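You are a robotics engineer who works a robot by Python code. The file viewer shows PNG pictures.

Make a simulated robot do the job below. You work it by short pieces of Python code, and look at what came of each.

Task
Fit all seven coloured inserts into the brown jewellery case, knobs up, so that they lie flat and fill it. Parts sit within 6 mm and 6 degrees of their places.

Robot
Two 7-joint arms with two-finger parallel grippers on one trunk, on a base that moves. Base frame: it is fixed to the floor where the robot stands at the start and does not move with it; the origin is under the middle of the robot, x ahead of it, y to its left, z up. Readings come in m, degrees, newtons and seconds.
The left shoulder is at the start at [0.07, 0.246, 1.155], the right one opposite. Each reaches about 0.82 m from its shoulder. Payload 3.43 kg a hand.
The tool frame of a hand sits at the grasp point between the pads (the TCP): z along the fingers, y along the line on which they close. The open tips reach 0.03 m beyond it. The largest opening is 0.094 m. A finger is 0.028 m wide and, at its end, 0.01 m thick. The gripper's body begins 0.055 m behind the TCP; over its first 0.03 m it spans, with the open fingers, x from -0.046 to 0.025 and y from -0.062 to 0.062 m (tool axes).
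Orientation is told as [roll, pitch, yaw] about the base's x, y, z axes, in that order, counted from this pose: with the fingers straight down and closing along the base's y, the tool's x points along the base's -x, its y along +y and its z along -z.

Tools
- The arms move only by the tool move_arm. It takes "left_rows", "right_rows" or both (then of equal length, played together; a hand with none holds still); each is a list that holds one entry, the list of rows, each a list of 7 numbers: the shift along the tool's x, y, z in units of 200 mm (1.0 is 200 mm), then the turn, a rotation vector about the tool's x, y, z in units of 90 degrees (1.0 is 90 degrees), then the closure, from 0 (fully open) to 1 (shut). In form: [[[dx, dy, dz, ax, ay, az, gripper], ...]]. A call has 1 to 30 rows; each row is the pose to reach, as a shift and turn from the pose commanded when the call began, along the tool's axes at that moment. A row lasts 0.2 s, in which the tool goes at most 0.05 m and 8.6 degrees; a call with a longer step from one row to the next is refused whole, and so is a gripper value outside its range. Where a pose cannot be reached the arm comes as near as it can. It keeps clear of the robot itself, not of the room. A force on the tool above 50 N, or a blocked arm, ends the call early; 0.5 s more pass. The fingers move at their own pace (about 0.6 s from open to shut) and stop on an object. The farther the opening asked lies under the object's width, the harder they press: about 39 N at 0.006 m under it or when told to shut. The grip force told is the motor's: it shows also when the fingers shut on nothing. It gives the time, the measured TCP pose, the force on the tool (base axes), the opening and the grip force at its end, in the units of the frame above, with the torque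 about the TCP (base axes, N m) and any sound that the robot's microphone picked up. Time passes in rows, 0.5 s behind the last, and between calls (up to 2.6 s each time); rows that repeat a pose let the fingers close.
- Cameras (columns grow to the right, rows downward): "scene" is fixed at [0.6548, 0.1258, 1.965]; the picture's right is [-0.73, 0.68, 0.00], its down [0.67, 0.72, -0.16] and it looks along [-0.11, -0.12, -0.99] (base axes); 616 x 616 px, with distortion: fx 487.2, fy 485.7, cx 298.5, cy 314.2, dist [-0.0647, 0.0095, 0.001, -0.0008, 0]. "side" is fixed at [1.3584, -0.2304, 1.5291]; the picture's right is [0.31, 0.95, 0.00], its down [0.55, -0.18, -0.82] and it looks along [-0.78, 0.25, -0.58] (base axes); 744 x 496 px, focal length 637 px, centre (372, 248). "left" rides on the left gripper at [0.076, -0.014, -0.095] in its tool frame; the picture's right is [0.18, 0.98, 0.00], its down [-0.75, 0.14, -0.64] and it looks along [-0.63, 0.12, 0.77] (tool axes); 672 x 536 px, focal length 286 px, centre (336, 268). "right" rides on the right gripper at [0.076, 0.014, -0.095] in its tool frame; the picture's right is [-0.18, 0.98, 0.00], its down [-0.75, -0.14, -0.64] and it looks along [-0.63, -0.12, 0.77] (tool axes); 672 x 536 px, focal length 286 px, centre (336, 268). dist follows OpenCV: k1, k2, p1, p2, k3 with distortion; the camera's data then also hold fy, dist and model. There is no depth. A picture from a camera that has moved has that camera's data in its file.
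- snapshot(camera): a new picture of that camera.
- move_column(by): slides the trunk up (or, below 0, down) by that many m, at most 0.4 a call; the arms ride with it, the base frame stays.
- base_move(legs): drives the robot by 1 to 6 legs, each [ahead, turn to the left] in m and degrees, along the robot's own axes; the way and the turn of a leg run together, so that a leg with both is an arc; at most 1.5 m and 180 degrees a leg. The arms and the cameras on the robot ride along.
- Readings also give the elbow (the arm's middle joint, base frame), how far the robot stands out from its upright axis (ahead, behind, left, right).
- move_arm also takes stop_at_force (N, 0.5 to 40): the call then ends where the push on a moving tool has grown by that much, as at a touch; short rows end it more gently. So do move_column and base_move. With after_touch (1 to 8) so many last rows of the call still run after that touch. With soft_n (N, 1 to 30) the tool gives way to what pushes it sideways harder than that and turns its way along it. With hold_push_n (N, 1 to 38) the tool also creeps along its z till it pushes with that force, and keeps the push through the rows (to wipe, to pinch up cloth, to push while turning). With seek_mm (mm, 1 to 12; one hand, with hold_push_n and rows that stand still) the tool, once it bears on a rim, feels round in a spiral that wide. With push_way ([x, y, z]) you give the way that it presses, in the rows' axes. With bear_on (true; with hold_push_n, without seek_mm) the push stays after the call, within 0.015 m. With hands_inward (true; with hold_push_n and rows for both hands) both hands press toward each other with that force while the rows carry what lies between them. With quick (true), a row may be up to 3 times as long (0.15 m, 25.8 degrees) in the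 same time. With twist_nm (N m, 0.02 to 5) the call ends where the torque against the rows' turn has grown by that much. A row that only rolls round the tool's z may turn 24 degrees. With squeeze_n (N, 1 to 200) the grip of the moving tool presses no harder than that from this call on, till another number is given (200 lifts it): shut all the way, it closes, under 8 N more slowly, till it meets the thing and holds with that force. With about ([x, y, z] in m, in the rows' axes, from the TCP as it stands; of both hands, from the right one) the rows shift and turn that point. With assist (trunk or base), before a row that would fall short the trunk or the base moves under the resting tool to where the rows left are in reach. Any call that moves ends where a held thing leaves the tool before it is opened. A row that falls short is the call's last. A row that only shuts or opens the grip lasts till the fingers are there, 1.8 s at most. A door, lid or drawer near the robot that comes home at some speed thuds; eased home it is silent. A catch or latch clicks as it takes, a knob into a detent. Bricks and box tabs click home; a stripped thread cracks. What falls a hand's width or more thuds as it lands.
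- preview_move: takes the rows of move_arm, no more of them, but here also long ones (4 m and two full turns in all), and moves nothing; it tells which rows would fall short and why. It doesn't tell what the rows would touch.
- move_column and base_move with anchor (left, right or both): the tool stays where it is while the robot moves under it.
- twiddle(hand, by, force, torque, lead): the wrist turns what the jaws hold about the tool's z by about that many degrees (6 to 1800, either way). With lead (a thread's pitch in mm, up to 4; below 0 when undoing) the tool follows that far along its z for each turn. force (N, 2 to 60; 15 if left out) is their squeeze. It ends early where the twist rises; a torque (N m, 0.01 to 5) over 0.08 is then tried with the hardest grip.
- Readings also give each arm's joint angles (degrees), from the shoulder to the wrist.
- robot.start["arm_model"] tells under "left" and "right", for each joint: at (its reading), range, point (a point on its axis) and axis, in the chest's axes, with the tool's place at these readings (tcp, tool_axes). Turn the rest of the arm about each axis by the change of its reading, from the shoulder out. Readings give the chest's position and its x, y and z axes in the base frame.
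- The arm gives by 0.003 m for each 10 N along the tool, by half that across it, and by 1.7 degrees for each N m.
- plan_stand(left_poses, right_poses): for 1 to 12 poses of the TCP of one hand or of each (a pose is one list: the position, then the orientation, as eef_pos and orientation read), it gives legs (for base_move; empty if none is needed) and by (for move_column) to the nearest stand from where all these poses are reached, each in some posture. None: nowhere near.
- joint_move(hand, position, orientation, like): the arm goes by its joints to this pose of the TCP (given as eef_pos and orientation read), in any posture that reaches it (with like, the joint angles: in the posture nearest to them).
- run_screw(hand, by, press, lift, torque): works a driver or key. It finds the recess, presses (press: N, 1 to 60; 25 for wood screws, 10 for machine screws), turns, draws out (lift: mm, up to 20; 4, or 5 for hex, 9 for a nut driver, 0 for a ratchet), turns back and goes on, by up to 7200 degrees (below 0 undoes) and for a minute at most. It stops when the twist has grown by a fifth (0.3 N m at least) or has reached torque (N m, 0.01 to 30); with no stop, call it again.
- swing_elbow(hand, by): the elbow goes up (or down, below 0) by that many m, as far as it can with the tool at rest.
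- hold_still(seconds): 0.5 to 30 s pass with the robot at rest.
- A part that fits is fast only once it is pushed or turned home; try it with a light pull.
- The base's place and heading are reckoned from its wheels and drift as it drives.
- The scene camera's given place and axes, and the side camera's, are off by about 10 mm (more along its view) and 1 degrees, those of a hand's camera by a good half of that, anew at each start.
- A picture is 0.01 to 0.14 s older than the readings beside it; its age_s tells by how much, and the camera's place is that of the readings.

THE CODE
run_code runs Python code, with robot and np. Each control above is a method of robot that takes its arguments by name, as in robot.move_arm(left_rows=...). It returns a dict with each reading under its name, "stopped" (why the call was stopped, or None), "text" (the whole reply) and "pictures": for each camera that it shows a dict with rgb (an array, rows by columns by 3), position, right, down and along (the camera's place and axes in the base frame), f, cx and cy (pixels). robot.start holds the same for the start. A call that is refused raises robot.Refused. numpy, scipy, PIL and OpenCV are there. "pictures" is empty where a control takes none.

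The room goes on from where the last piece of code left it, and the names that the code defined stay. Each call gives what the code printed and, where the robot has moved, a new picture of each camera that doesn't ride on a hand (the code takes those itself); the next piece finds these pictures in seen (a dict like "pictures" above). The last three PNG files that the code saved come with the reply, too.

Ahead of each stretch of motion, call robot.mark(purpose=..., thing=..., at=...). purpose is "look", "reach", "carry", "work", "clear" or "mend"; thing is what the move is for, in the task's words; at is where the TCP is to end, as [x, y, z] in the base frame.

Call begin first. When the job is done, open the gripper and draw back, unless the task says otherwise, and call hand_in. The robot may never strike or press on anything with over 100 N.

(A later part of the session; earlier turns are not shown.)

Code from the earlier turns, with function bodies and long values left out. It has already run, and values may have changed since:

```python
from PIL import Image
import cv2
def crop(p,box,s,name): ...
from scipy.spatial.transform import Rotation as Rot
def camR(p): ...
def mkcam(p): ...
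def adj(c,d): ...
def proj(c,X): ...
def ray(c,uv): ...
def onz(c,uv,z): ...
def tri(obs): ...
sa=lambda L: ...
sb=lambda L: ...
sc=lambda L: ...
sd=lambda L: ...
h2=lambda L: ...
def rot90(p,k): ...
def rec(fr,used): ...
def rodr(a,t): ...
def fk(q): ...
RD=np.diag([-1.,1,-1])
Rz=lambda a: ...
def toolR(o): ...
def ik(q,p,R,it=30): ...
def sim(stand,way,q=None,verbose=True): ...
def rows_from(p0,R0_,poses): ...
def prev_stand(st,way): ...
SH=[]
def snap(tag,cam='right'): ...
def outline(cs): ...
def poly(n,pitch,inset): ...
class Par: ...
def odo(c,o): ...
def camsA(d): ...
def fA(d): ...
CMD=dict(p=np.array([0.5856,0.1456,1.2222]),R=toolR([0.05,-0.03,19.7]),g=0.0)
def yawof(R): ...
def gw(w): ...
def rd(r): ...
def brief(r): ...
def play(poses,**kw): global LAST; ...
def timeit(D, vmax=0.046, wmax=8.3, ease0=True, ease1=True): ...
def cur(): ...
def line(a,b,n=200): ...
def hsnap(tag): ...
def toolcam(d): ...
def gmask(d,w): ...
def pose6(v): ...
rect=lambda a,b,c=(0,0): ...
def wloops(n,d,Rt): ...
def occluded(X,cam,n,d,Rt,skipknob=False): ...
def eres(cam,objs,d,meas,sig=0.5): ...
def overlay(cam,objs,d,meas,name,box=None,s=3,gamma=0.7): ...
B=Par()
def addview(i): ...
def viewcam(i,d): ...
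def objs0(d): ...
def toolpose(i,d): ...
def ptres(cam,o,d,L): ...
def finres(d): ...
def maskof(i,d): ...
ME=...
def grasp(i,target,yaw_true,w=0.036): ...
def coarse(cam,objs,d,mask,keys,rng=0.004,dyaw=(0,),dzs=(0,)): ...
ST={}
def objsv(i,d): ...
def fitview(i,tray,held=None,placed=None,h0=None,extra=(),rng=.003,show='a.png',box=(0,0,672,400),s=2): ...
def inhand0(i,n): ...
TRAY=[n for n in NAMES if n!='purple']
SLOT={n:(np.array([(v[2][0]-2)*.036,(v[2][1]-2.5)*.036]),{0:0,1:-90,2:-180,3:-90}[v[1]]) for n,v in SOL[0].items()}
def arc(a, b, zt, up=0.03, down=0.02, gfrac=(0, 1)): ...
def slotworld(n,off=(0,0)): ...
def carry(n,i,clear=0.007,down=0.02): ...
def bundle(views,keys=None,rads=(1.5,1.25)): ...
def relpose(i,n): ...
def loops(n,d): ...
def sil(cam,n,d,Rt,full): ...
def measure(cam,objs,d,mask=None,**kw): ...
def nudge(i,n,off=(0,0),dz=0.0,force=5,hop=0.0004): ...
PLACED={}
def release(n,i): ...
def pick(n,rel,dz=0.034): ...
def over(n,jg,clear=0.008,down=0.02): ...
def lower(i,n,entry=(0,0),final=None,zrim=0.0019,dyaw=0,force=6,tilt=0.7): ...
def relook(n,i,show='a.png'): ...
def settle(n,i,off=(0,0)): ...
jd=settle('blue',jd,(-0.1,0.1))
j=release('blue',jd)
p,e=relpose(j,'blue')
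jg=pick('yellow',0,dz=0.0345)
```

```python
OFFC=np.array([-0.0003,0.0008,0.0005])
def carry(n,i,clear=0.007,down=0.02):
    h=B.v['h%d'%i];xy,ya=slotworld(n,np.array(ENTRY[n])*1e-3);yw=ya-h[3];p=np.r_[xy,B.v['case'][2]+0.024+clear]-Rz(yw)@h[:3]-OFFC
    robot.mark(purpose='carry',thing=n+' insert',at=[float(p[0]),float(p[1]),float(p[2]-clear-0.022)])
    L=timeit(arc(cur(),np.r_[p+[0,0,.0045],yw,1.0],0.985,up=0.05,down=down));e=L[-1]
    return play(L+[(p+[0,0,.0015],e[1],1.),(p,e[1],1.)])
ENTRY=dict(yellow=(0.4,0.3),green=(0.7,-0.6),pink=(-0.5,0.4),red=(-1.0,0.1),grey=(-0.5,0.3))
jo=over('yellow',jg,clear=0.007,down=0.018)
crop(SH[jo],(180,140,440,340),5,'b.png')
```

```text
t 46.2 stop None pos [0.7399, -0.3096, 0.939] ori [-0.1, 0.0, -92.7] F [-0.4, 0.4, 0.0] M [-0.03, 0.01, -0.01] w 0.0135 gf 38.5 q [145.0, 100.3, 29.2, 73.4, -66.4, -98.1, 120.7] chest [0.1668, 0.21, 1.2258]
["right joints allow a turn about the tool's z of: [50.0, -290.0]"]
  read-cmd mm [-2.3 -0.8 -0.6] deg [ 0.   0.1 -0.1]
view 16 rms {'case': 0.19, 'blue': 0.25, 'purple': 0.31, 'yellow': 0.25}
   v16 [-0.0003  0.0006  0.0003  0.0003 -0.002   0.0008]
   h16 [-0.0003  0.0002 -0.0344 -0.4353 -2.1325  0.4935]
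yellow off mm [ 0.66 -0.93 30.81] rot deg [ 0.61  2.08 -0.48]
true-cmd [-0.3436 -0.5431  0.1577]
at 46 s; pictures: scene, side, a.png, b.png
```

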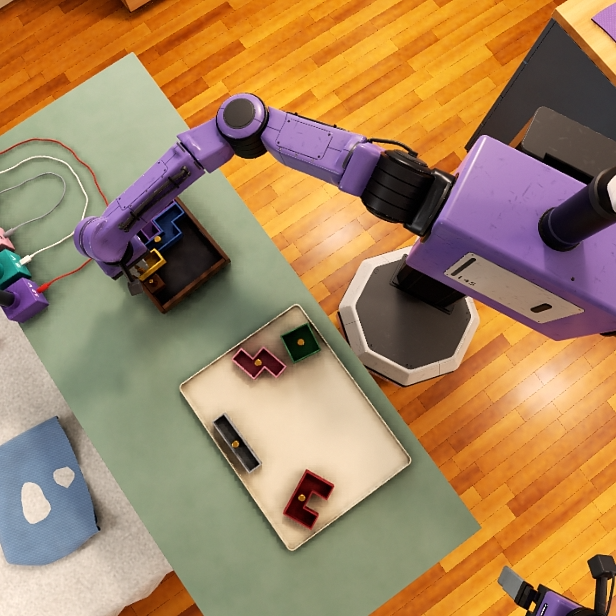

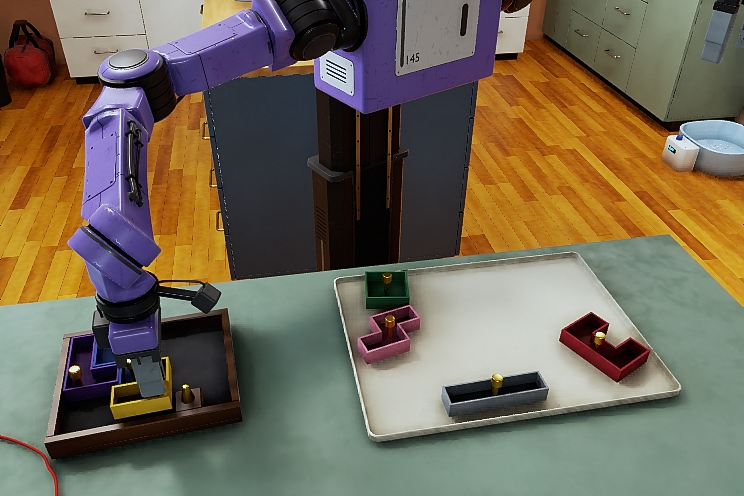

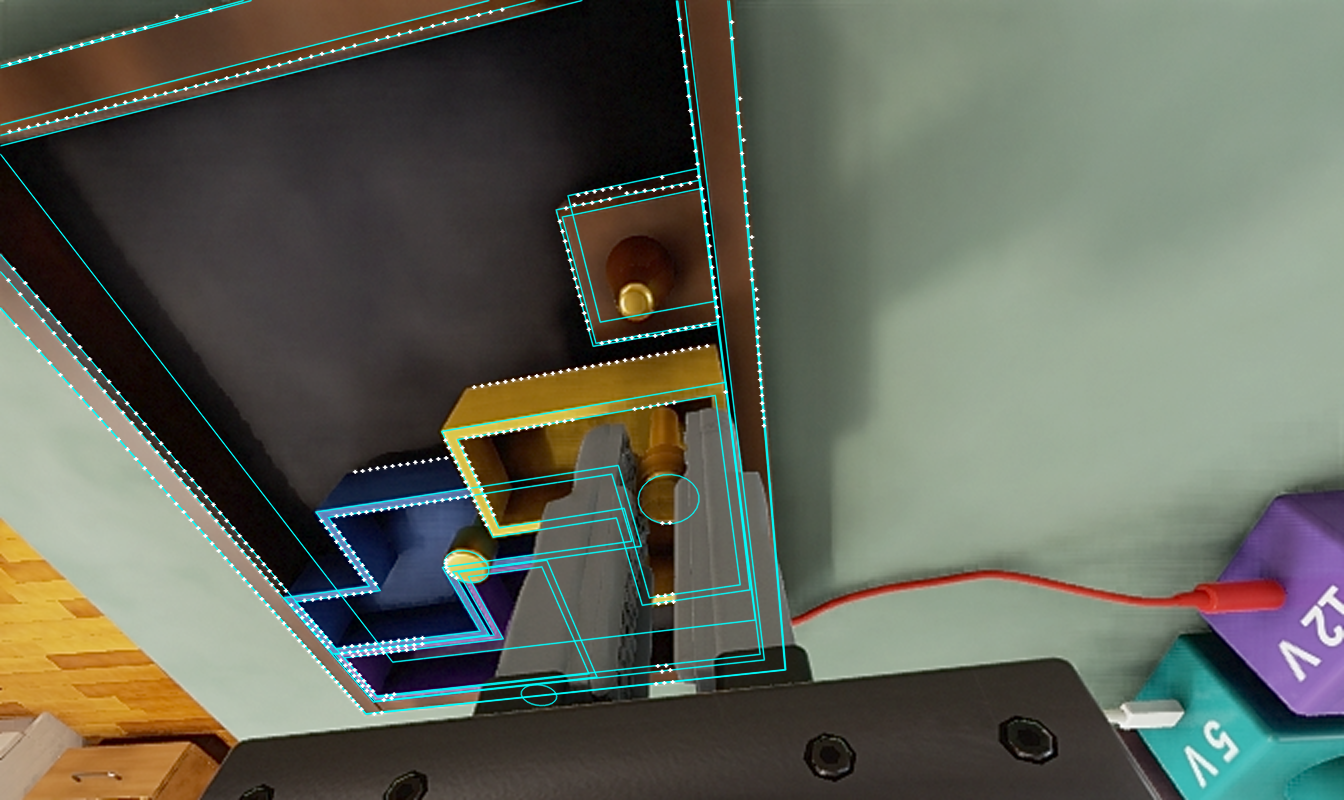

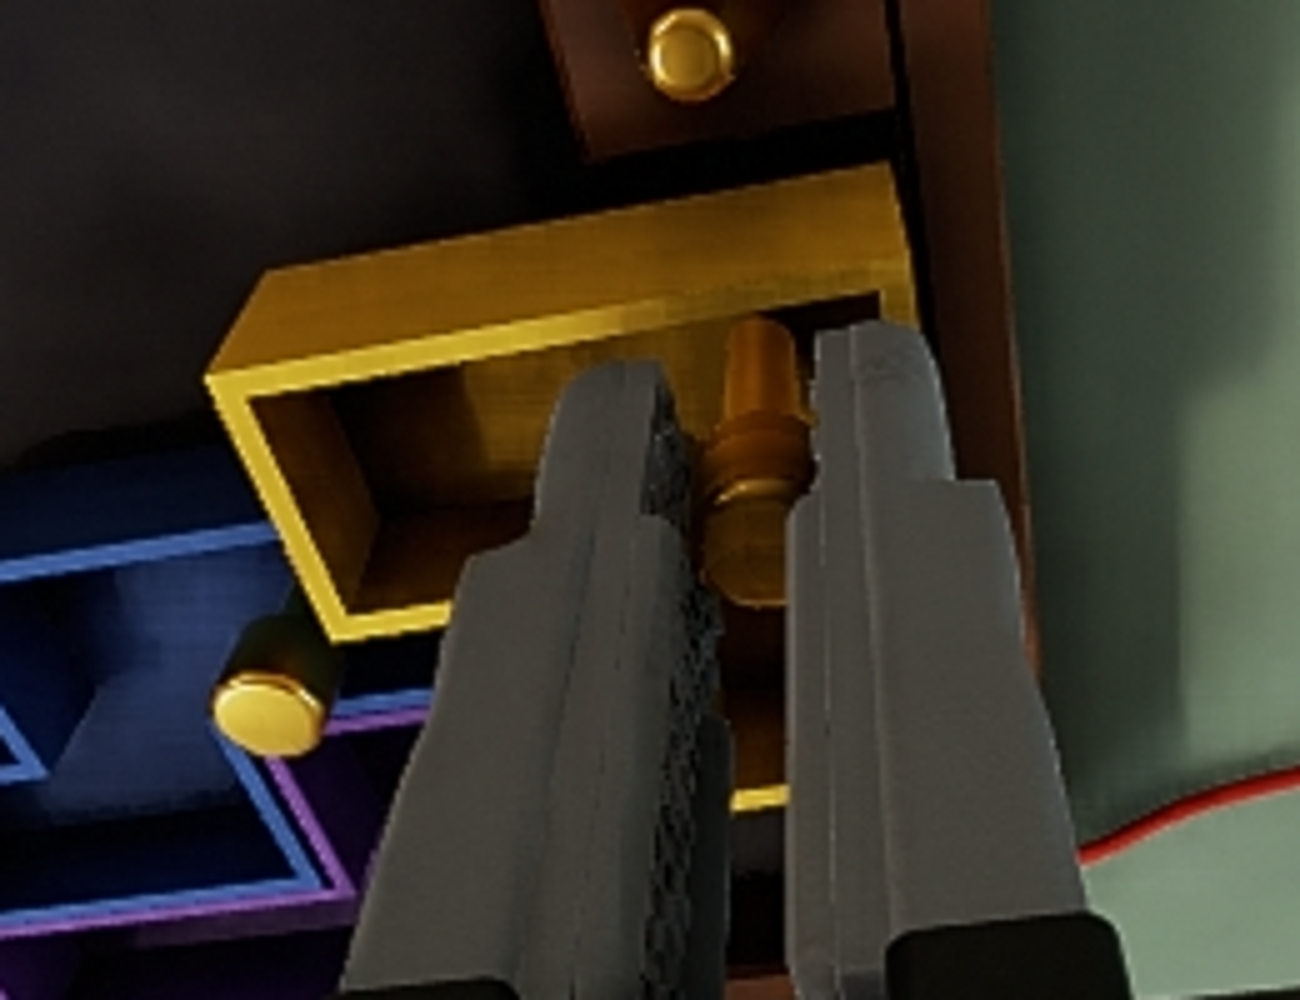

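```python
jo2=relook('yellow',jo,None)
```

```text
view 17 rms {'case': 0.2, 'blue': 0.25, 'purple': 0.31, 'yellow': 0.25}
   v17 [-0.0003  0.0006  0.0003  0.0003 -0.002   0.0008]
   h17 [-0.0003  0.0003 -0.0343 -0.4479 -2.1804  0.4798]
yellow off mm [ 0.71 -0.9  30.87] rot deg [ 0.6   2.13 -0.49]
true-cmd [-0.3395 -0.5493  0.1614]
at 46 s; pictures: none, as the robot has not moved
```

```python
LAST=robot.hold_still(seconds=0.5);brief(LAST)
jo2=relook('yellow',jo,None)
overlay(viewcam(jo2,B.v),{k:v for k,v in objsv(jo2,B.v).items() if k=='yellow'},B.v,ME[jo2],'a.png',(210,160,390,315),7,0.6)
```

```text
t 46.7 stop None pos [0.7401, -0.3099, 0.9391] ori [-0.1, 0.0, -92.7] F [0.4, 0.2, -0.4] M [0.01, -0.01, 0.02] w 0.0135 gf 39.0 q [145.0, 100.2, 29.1, 73.3, -66.3, -98.1, 120.6] chest [0.1668, 0.21, 1.2258]
['right_mean force: [-0.01, 0.15, -0.44]']
view 18 rms {'case': 0.18, 'blue': 0.27, 'purple': 0.31, 'yellow': 0.25}
   v18 [-0.0003  0.0006  0.0003  0.0003 -0.0018  0.0008]
   h18 [-0.0003  0.0003 -0.0343 -0.4592 -2.1859  0.4712]
yellow off mm [ 1.   -1.16 31.02] rot deg [ 0.59  2.14 -0.52]
true-cmd [-0.0727 -0.8183  0.3171]
at 47 s; pictures: scene, side, a.png
```

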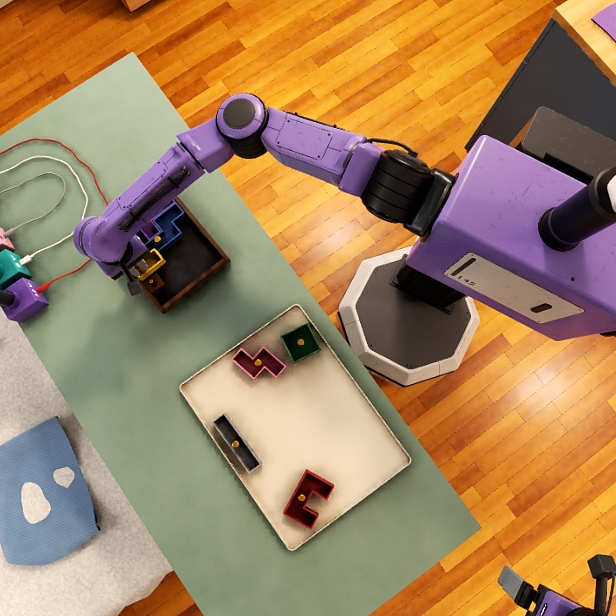

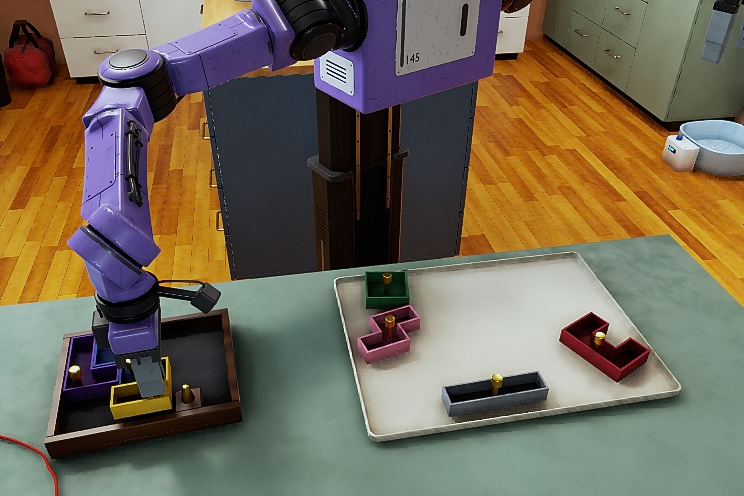

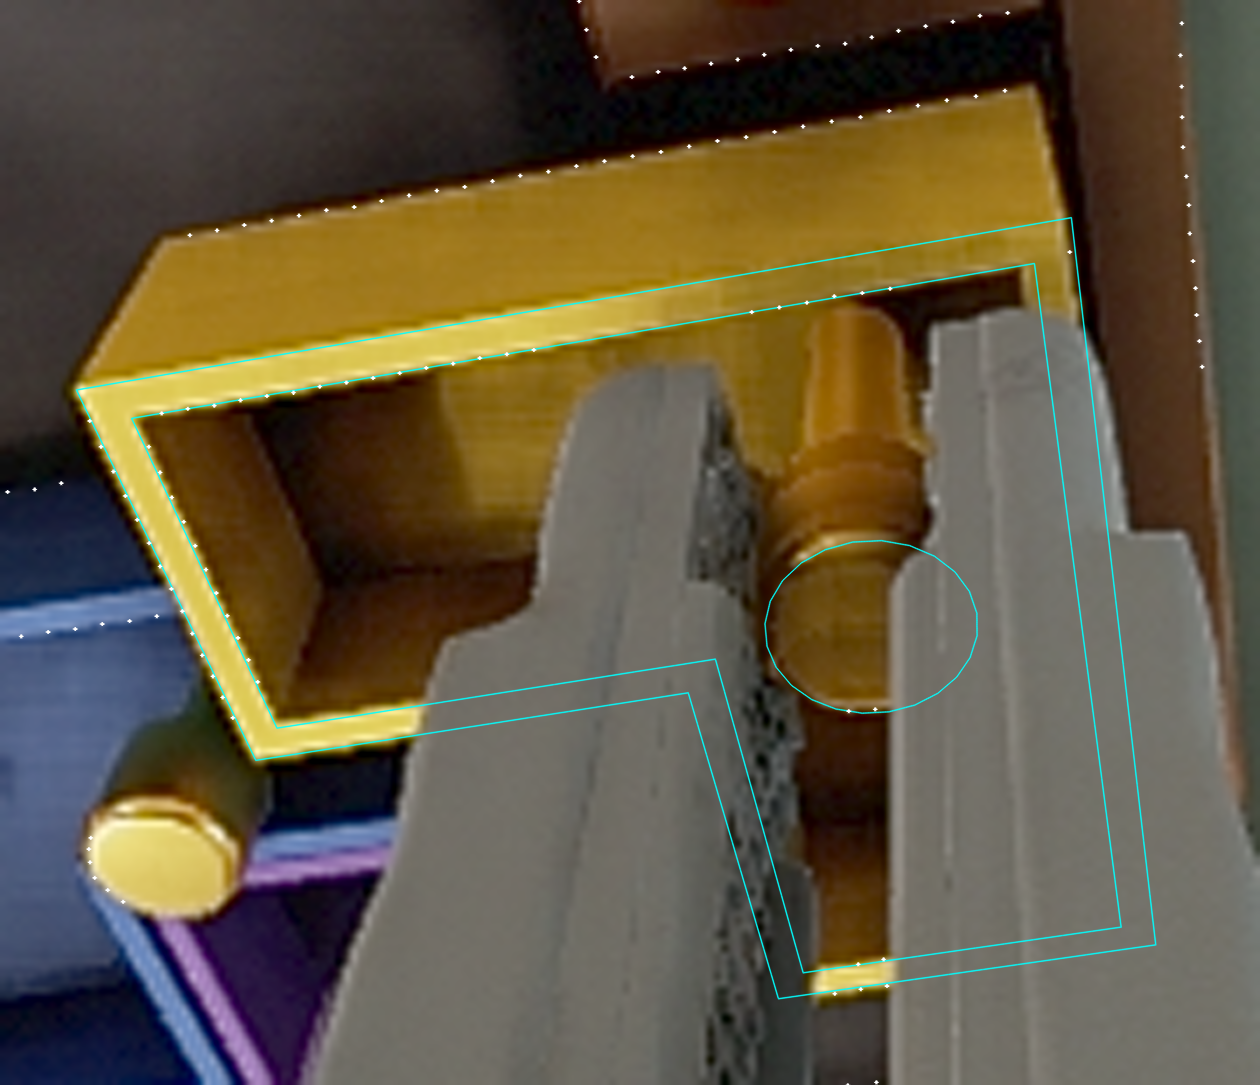

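```python
def gmask(d,w):
    tc=toolcam(d);m=np.zeros((536,672),np.uint8)
    for s in (-1,1):
        for (th0,th1,z0,z1,hx) in ((.0105,.0115,.0305,.0,.0135),(.0165,.024,.003,-.05,.016)):
            pts=[[x,s*(w/2+y),z] for x in (-hx,hx) for z,th in ((z0,th0),(z1,th1)) for y in (0.0003,th)]
            cv2.fillConvexPoly(m,cv2.convexHull(np.round(proj(tc,np.array(pts))-.5).astype(np.int32)),1)
    cv2.fillPoly(m,[np.array([(115,368),(535,326),(605,430),(672,536),(0,536),(55,455)],np.int32)],1)
    return cv2.dilate(m,np.ones((5,5),np.uint8))
def fitview(i,tray,held=None,placed=None,h0=None,extra=(),rng=.003,show='a.png',box=(0,0,672,400),s=2):
    if 'v%d'%i not in B.v:addview(i)
    ST[i]=(list(tray),held,None if placed is None else dict(placed));vk='v%d'%i;hk='h%d'%i;keys=[vk]+list(extra)
    if held:
        h0=np.array(h0,float);h0[1]=0;h0[4]=0;B.add(hk,h0,[.003,.00015,.003,3,.2,1.0]);B.m[hk][5]=0;keys.append(hk)
    mask=gmask(B.v,SH[i]['w']);stat=[k for k in objsv(i,B.v) if k!=held]
    try:b=coarse(viewcam(i,B.v),objsv(i,B.v),B.v,mask,stat,rng,dzs=(-.001,0,.001));B.v[vk]=B.v[vk]-np.r_[b[1],0,0,0]
    except Exception as ex:print('no static edges')
    if held:
        b=coarse(viewcam(i,B.v),objsv(i,B.v),B.v,mask,[held],.0024,dyaw=(-2,-1,0,1,2));R_,_=toolpose(i,B.v);B.v[hk]=B.v[hk]+np.r_[(R_@RD).T@b[1],b[2],0,0]
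    for rad in (2.5,1.75,1.25):
        ME[i]=measure(viewcam(i,B.v),objsv(i,B.v),B.v,mask,rad=rad,step=3)
        B.solve(lambda d:eres(viewcam(i,d),objsv(i,d),d,ME[i],0.7),keys,n=10)
    print('view',i,'rms',{k:round(float(np.sqrt(np.mean(eres(viewcam(i,B.v),objsv(i,B.v),B.v,{kk:v for kk,v in ME[i].items() if kk[0]==k},1)**2))),2) for k in set(kk[0] for kk in ME[i])})
    for k in keys:print('  ',k,B.v[k])
    if show:overlay(viewcam(i,B.v),objsv(i,B.v),B.v,ME[i],show,box,s)
fitview(jo2,[],'yellow',PLACED,B.v['h%d'%jo2],show=None);relpose(jo2,'yellow')
overlay(viewcam(jo2,B.v),{k:v for k,v in objsv(jo2,B.v).items() if k=='yellow'},B.v,ME[jo2],'a.png',(210,160,390,315),7,0.6)
im=SH[jo2]['rgb'].copy();im[gmask(B.v,SH[jo2]['w'])>0,0]=200;crop(dict(rgb=im),(210,160,450,380),4,'b.png')
```

```text
view 18 rms {'case': 0.19, 'blue': 0.27, 'purple': 0.3, 'yellow': 0.33}
   v18 [-0.0003  0.0006  0.0003 -0.0001 -0.0013  0.0011]
   h18 [-0.0006 -0.0001 -0.0335  0.3577 -0.2461  0.5184]
yellow off mm [ 0.65 -0.77 31.78] rot deg [0.61 0.23 0.31]
at 47 s; pictures: a.png, b.png
```

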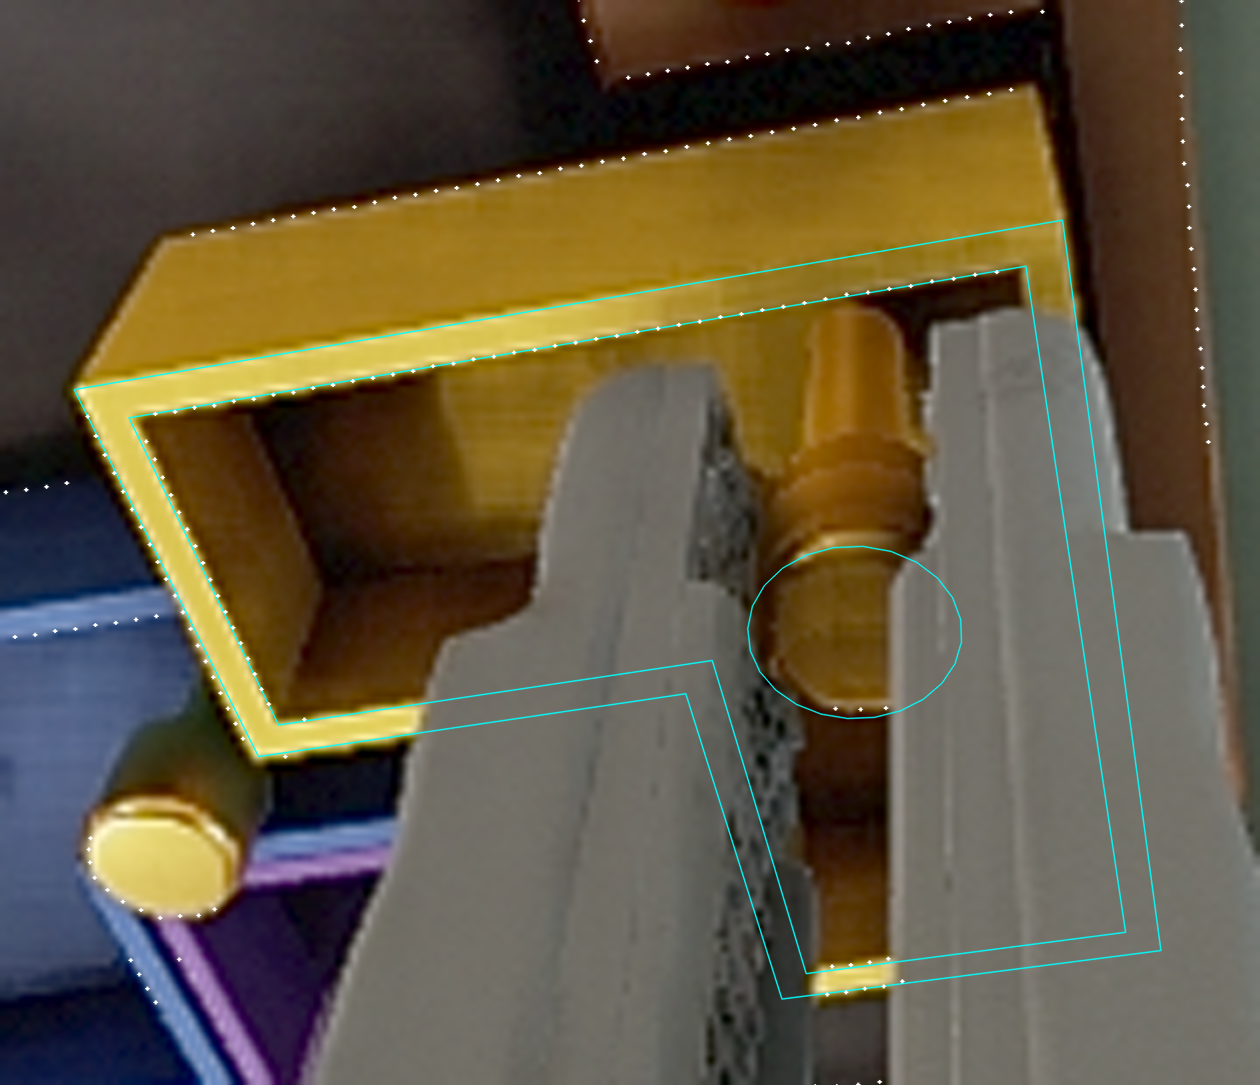

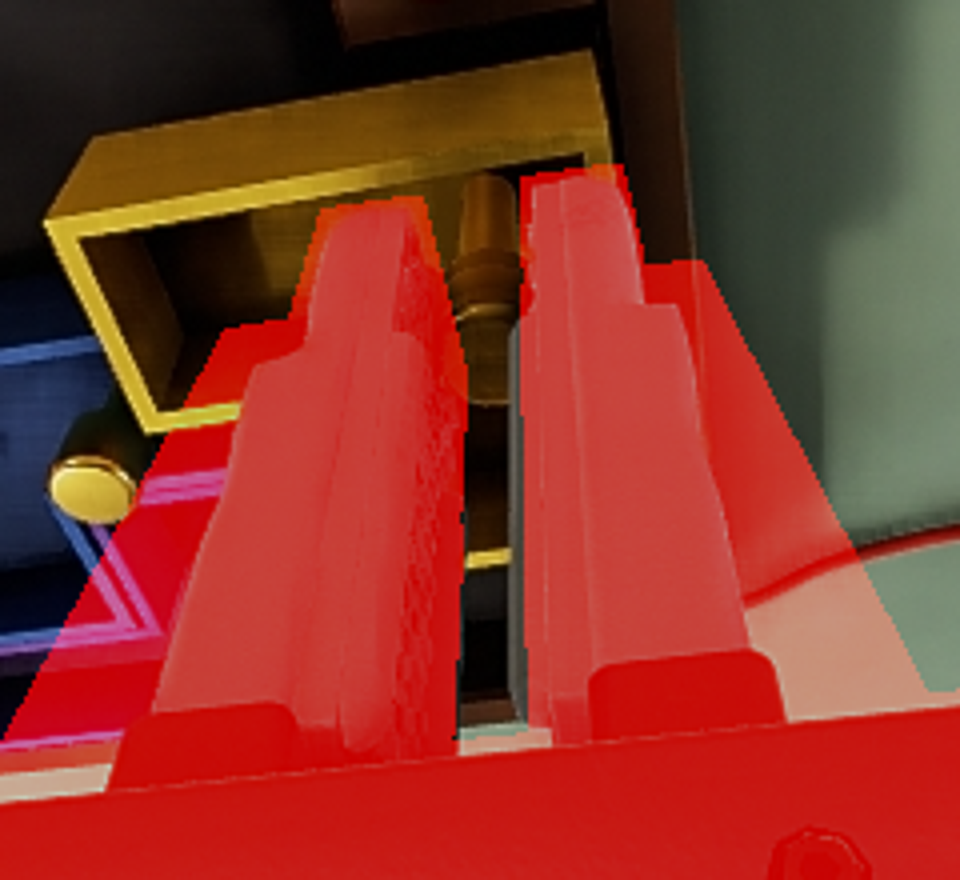

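```python
_loops=loops
def loops(n,d):
    L=_loops(n,d)
    if n!='case':
        p=L['o'][0];L['v']=(np.repeat(p,2,0),np.tile([0,L['b'][1]],len(p)))
    return L
_measure3=measure
def measure(cam,objs,d,mask=None,**kw):
    with np.errstate(all='ignore'):m=_measure3(cam,objs,d,mask,**kw)
    out={}
    for (key,lk),v in m.items():
        if lk=='v':
            if 'case' in objs and np.linalg.norm(objs[key][1][1]-objs['case'][1][1])<.2 and objs[key][1][1][2]<objs['case'][1][1][2]+.015:continue
            V=wloops(objs[key][0],d,objs[key][1])['o'];e=np.roll(V,-1,0)-V;no=np.cross(e,[0,0,1]);no/=np.linalg.norm(no,axis=1)[:,None];vv=cam['t']-V;fc=(no*vv).sum(1)/np.linalg.norm(vv,axis=1)
            good=(fc*np.roll(fc,1)<0)&(np.cross(np.roll(e,1,0),e)[:,2]>0)&(np.maximum(fc,np.roll(fc,1))>.15);ok=(v[0]%2==0)&good[v[0]//2]
            if not ok.any():continue
            v=tuple(a[ok] for a in v)
        if lk=='k':v=v[:4]+(v[4]*.5,)
        out[(key,lk)]=v
    return out
_gmask=gmask
def gmask(d,w):
    if not .012<w<.015:return _gmask(d,w)
    m=np.zeros((536,672),np.uint8)
    for pl in ([(335,210),(412,203),(440,300),(462,420),(468,510),(458,760),(105,800),(120,712),(158,703),(255,365),(305,345),(315,250)],[(530,183),(595,172),(625,200),(645,302),(682,305),(705,390),(748,650),(778,660),(790,730),(508,730),(506,335),(526,310)]):
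        cv2.fillPoly(m,[np.round(np.array(pl)/4+[210,160]-.5).astype(np.int32)],1)
    cv2.fillPoly(m,[np.array([(115,368),(535,326),(605,430),(672,536),(0,536),(55,455)],np.int32)],1)
    return cv2.dilate(m,np.ones((5,5),np.uint8))
def overlay(cam,objs,d,meas,name,box=None,s=3,gamma=0.7):
    H,W=cam['rgb'].shape[:2];box=box or (0,0,W,H)
    im=((cam['rgb']/255.)**gamma*255).astype(np.uint8)[box[1]:box[3],box[0]:box[2]];im=cv2.resize(im,None,fx=s,fy=s,interpolation=cv2.INTER_CUBIC)
    tr=lambda U:np.round(((U-box[:2])*s-.5)*16).astype(int)
    for key,(n,Rt) in objs.items():
        for lk,V in wloops(n,d,Rt).items():
            if lk in 'bfsu' or (n=='case' and lk=='i'):continue
            for q,(a,b) in enumerate(zip(V,np.roll(V,-1,0))):
                if lk=='v' and (meas is None or (key,lk) not in meas or q not in meas[(key,lk)][0]):continue
                X=line(a,b,12);X=X[((X-cam['t'])@cam['R'])[:,2]>0.03]
                if len(X)>1:cv2.polylines(im,[tr(proj(cam,X)).astype(np.int32)],False,(0,255,255),1,cv2.LINE_AA,4)
    for k,(I,S,M,Nn,w) in (meas or {}).items():
        for u in tr(M):cv2.circle(im,tuple(int(x) for x in u),20,(255,255,255),-1,cv2.LINE_AA,4)
    Image.fromarray(im).save(name)
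def fitview(i,tray,held=None,placed=None,h0=None,extra=(),rng=.003,show='a.png',box=(0,0,672,400),s=2):
    if 'v%d'%i not in B.v:addview(i)
    ST[i]=(list(tray),held,None if placed is None else dict(placed));vk='v%d'%i;hk='h%d'%i;keys=[vk]+list(extra)
    if held:
        h0=np.array(h0,float);B.add(hk,h0,[.003,.0005,.003,3,1.0,1.0]);B.m[hk][[1,4,5]]=0;keys.append(hk)
    mask=gmask(B.v,SH[i]['w']);stat=[k for k in objsv(i,B.v) if k!=held]
    try:b=coarse(viewcam(i,B.v),objsv(i,B.v),B.v,mask,stat,rng,dzs=(-.001,0,.001));B.v[vk]=B.v[vk]-np.r_[b[1],0,0,0]
    except Exception as ex:print('no static edges')
    if held:
        b=coarse(viewcam(i,B.v),objsv(i,B.v),B.v,mask,[held],.0024,dyaw=(-2,-1,0,1,2));R_,_=toolpose(i,B.v);B.v[hk]=B.v[hk]+np.r_[(R_@RD).T@b[1],b[2],0,0]
    for rad in (2.5,1.75,1.25):
        ME[i]=measure(viewcam(i,B.v),objsv(i,B.v),B.v,mask,rad=rad,step=3)
        B.solve(lambda d:eres(viewcam(i,d),objsv(i,d),d,ME[i],0.7),keys,n=10)
    print('view',i,'rms',{k:round(float(np.sqrt(np.mean(eres(viewcam(i,B.v),objsv(i,B.v),B.v,{kk:v for kk,v in ME[i].items() if kk[0]==k},1)**2))),2) for k in set(kk[0] for kk in ME[i])})
    for k in keys:print('  ',k,B.v[k])
    if show:overlay(viewcam(i,B.v),objsv(i,B.v),B.v,ME[i],show,box,s)
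fitview(jo2,[],'yellow',PLACED,B.v['h%d'%jo2],show=None);relpose(jo2,'yellow');print(B.sd)
overlay(viewcam(jo2,B.v),{k:v for k,v in objsv(jo2,B.v).items() if k=='yellow'},B.v,ME[jo2],'a.png',(210,160,390,315),7,0.6)
```

```text
view 18 rms {'case': 0.19, 'blue': 0.26, 'purple': 0.24, 'yellow': 0.24}
   v18 [-0.0003  0.0007  0.0004 -0.0005 -0.0019  0.0013]
   h18 [-0.0003 -0.0001 -0.0343 -0.1929 -1.4441  0.5404]
yellow off mm [ 0.71 -1.1  31.08] rot deg [ 0.61  1.39 -0.23]
{'v18': array([0.0001, 0.0001, 0.0002, 0.0007, 0.001 , 0.0006]), 'h18': array([0.0002, 0.0001, 0.0003, 0.1979, 0.3968, 0.1691])}
at 47 s; pictures: a.png
```

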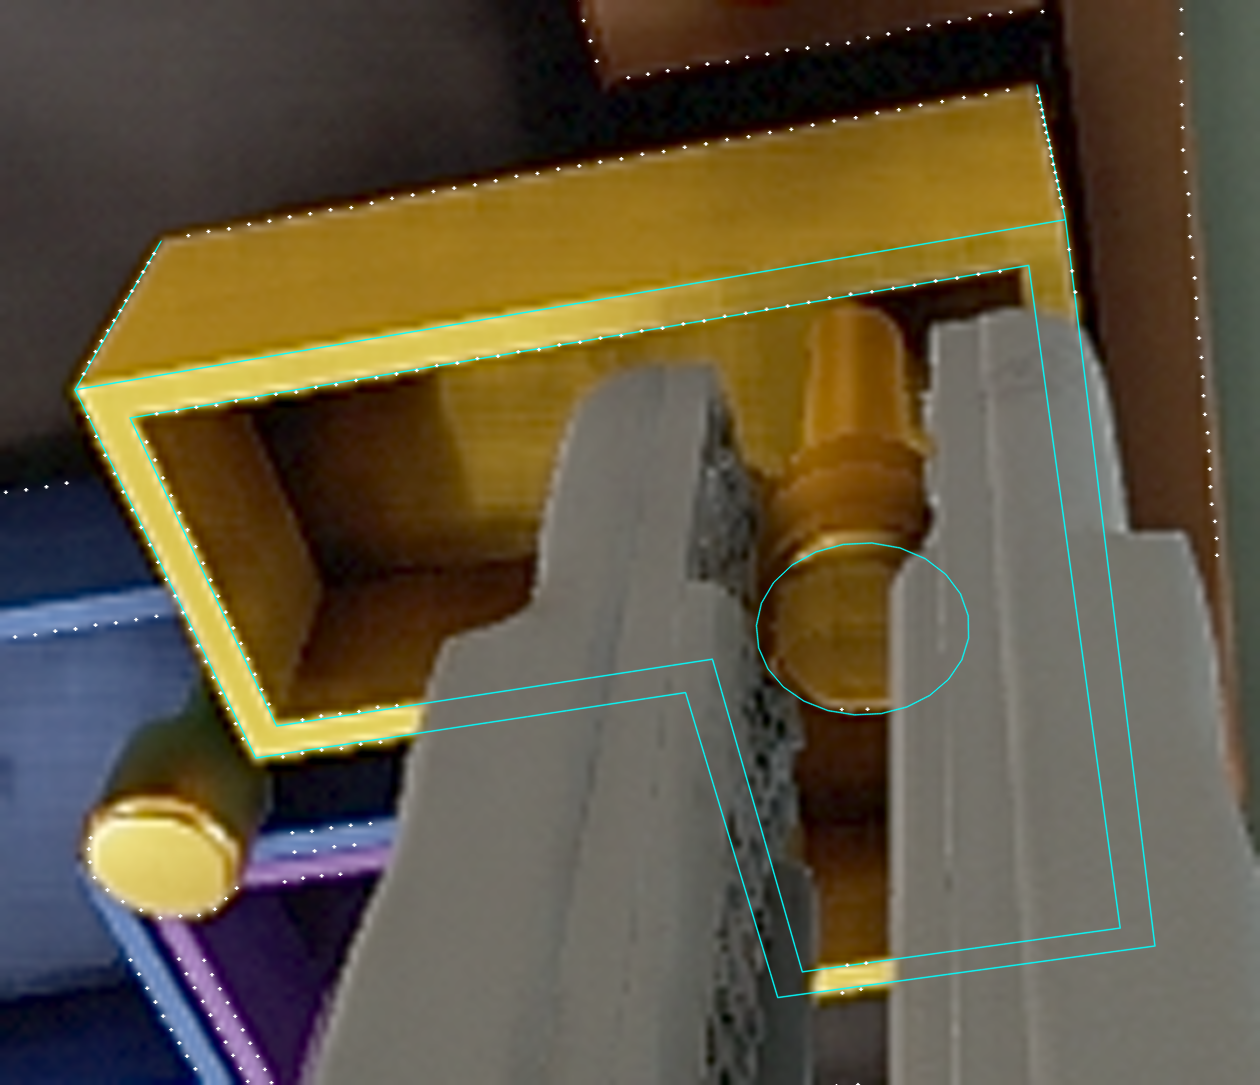

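```python
jd=lower(jo2,'yellow',entry=(0.6,0.0),final=(0.0,-0.4),tilt=0.65,zrim=0.002)
```

```text
yellow off mm [ 0.71 -1.1  31.08] rot deg [ 0.61  1.39 -0.23]
t 48.5 stop None pos [0.7398, -0.3075, 0.9119] ori [1.2, -0.3, -92.9] F [-0.7, -1.1, 0.7] M [-0.02, -0.01, 0.01] w 0.0135 gf 39.1 q [145.0, 99.5, 23.7, 73.0, -68.0, -89.9, 117.7] chest [0.1666, 0.2101, 1.2259]
["right joints allow a turn about the tool's z of: [50.0, -290.0]"]
  read-cmd mm [-1.2  0.3  1.4] deg [ 0.09 -0.3  -0.52]
view 19 rms {'case': 0.2, 'blue': 0.24, 'purple': 0.28, 'yellow': 0.26}
   v19 [-0.0007  0.0004  0.0008 -0.0021 -0.0001 -0.0007]
   h19 [-0.0002 -0.     -0.0345 -0.2272 -1.4326  0.4265]
yellow off mm [1.04 0.61 2.89] rot deg [ 0.17  0.23 -0.2 ]
true-cmd [0.9037 0.3137 1.3939]
at 49 s; pictures: scene, side, a.png
```

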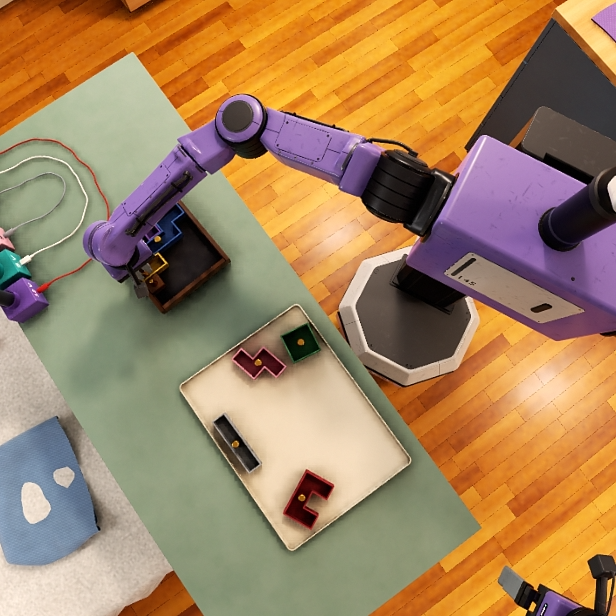

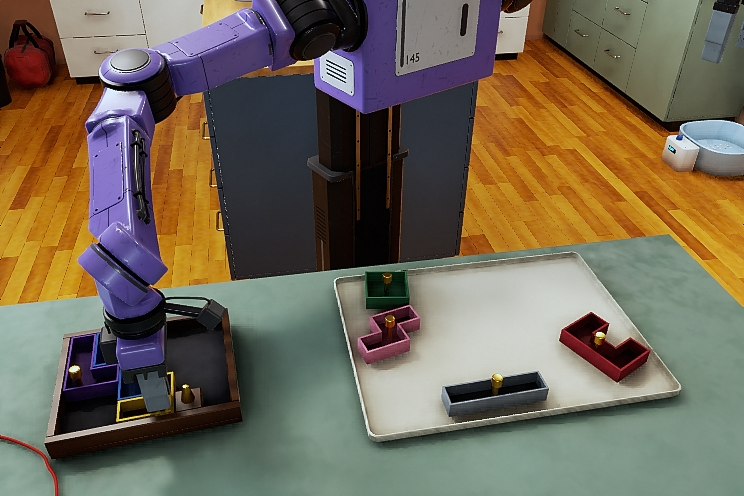

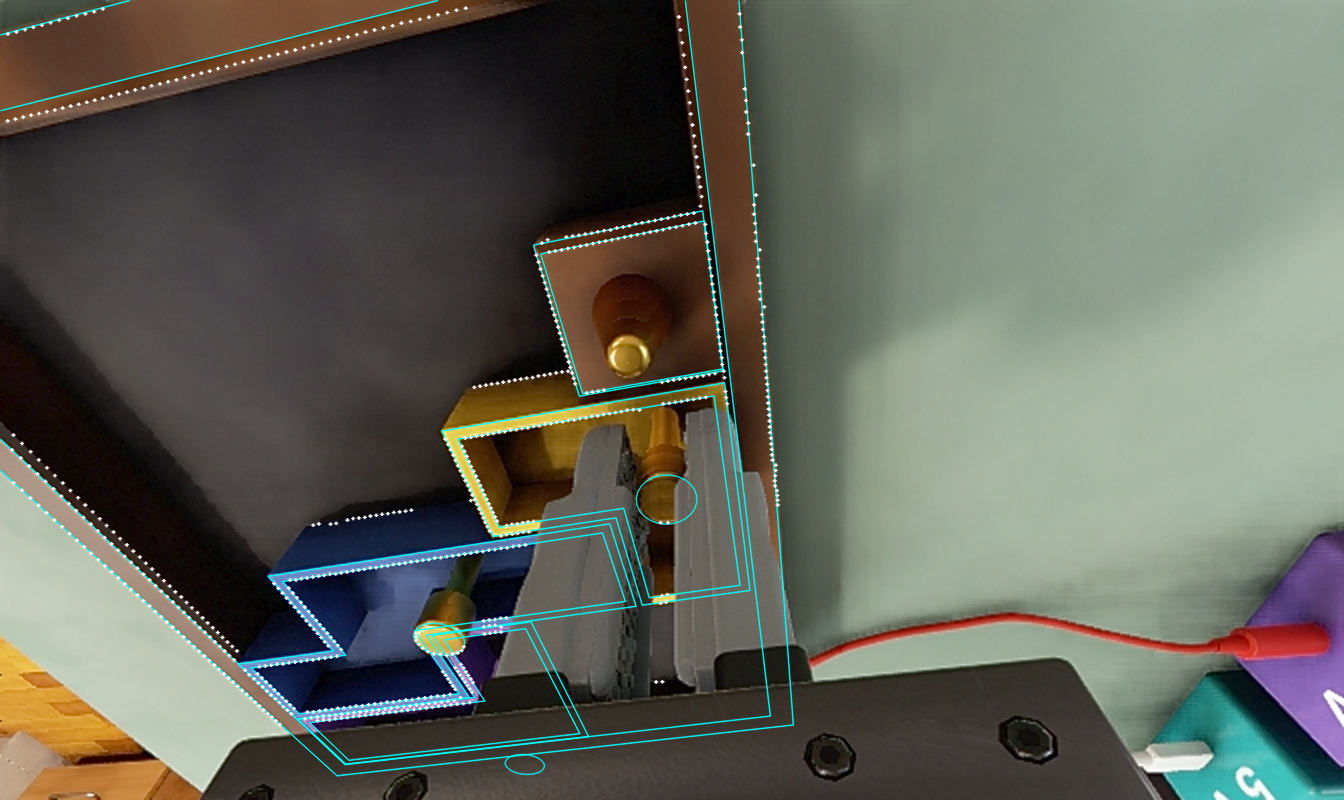

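```python
def release(n,i,shift=None):
    p,e=relpose(i,n);p0=CMD['p'].copy();R_=CMD['R'].copy();g=gw(0.025);L=[]
    if shift is not None:
        s=np.array(shift)*1e-3;p0=p0+Rz(B.v['case'][3])@s;p=p+s;L=[(p0,R_,1.),(p0,R_,1.)]
    robot.mark(purpose='clear',thing=n+' insert',at=[float(v) for v in p0+[0,0,.035]])
    play(L+[(p0,R_,g)]+[(p0+[0,0,z],R_,g) for z in (.006,.019,.035)])
    c=hsnap(n+'_left');j=len(SH)-1;k='p%d'%j;B.add(k,[p[0],p[1],SLOT[n][1]+np.degrees(e[2])],[.002,.002,2]);PLACED[n]=k
    fitview(j,[],None,PLACED,extra=[k],show='a.png');relpose(j,n);print('true-cmd',(toolpose(j,B.v)[1]-CMD['p'])*1e3);return j
OFFT=np.array([0.0016,0.0007,-0.0003])
def pick(n,rel,dz=0.0335):
    t=np.r_[B.v[n][:2],B.v['ztray'][0]+dz];robot.mark(purpose='reach',thing=n+' insert',at=[float(v) for v in t])
    L=timeit(arc(cur(),np.r_[t-OFFT,B.v[n][2]+rel,gw(.038)],0.975,up=0.0,down=0.03));e=L[-1]
    r=play(L+[e,(e[0],e[1],1.0)]);c=hsnap(n+'_grip');j=len(SH)-1;TRAY.remove(n)
    try:fitview(j,TRAY,n,None,inhand0(j,n),show='b.png');print('true-cmd',(toolpose(j,B.v)[1]-CMD['p'])*1e3)
    except Exception as ex:print('fit failed',ex);crop(c,(0,0,672,400),2,'b.png')
    return j
j=release('yellow',jd,(-0.4,-0.8,-0.8))
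p,e=relpose(j,'yellow');assert np.abs(p[:2]-SLOT['yellow'][0]).max()<0.0014
jg=pick('green',0)
```

```text
yellow off mm [1.04 0.61 2.89] rot deg [ 0.17  0.23 -0.2 ]
t 50.4 stop None pos [0.7388, -0.3095, 0.9451] ori [1.3, -0.4, -92.3] F [-0.4, 0.2, 0.4] M [-0.01, -0.03, 0.01] w 0.0251 gf 0.0 q [142.5, 102.3, 34.3, 75.5, -68.3, -99.3, 121.2] chest [0.1665, 0.2103, 1.2258]
["right joints allow a turn about the tool's z of: [50.0, -290.0]"]
  read-cmd mm [-1.8 -0.9  0.4] deg [-0.01 -0.4   0.08]
view 20 rms {'case': 0.21, 'blue': 0.21, 'purple': 0.33, 'yellow': 0.35}
   v20 [ 0.0005  0.0008 -0.0001 -0.0005 -0.0021 -0.001 ]
   p20 [  0.0726   0.0181 -90.3133]
yellow off mm [0.63 0.07 1.99] rot deg [ 0.    0.   -0.31]
true-cmd [-0.4637 -1.2492  1.4811]
yellow off mm [0.63 0.07 1.99] rot deg [ 0.    0.   -0.31]
t 53.9 stop None pos [0.5831, 0.0613, 0.9025] ori [-0.2, -0.1, -16.7] F [1.7, -1.3, 0.3] M [0.03, 0.0, 0.0] w 0.0134 gf 38.7 q [125.2, 70.1, 25.3, 133.5, -84.5, -70.5, 116.3] chest [0.1666, 0.2102, 1.2262]
['right_mean force: [0.12, 0.13, 0.12]', "right joints allow a turn about the tool's z of: [50.0, -280.0]"]
  read-cmd mm [-0.3  0.2  0.5] deg [-0.22 -0.04 -0.13]
view 21 rms {'pink': 0.17, 'grey': 0.2, 'green': 0.28}
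   v21 [-0.0007  0.0003 -0.0005 -0.0006  0.0001  0.0016]
   h21 [ 0.0009  0.0001 -0.036   0.374  -0.0928 -0.445 ]
true-cmd [0.2312 0.4839 2.2595]
at 54 s; pictures: scene, side, a.png, b.png
```

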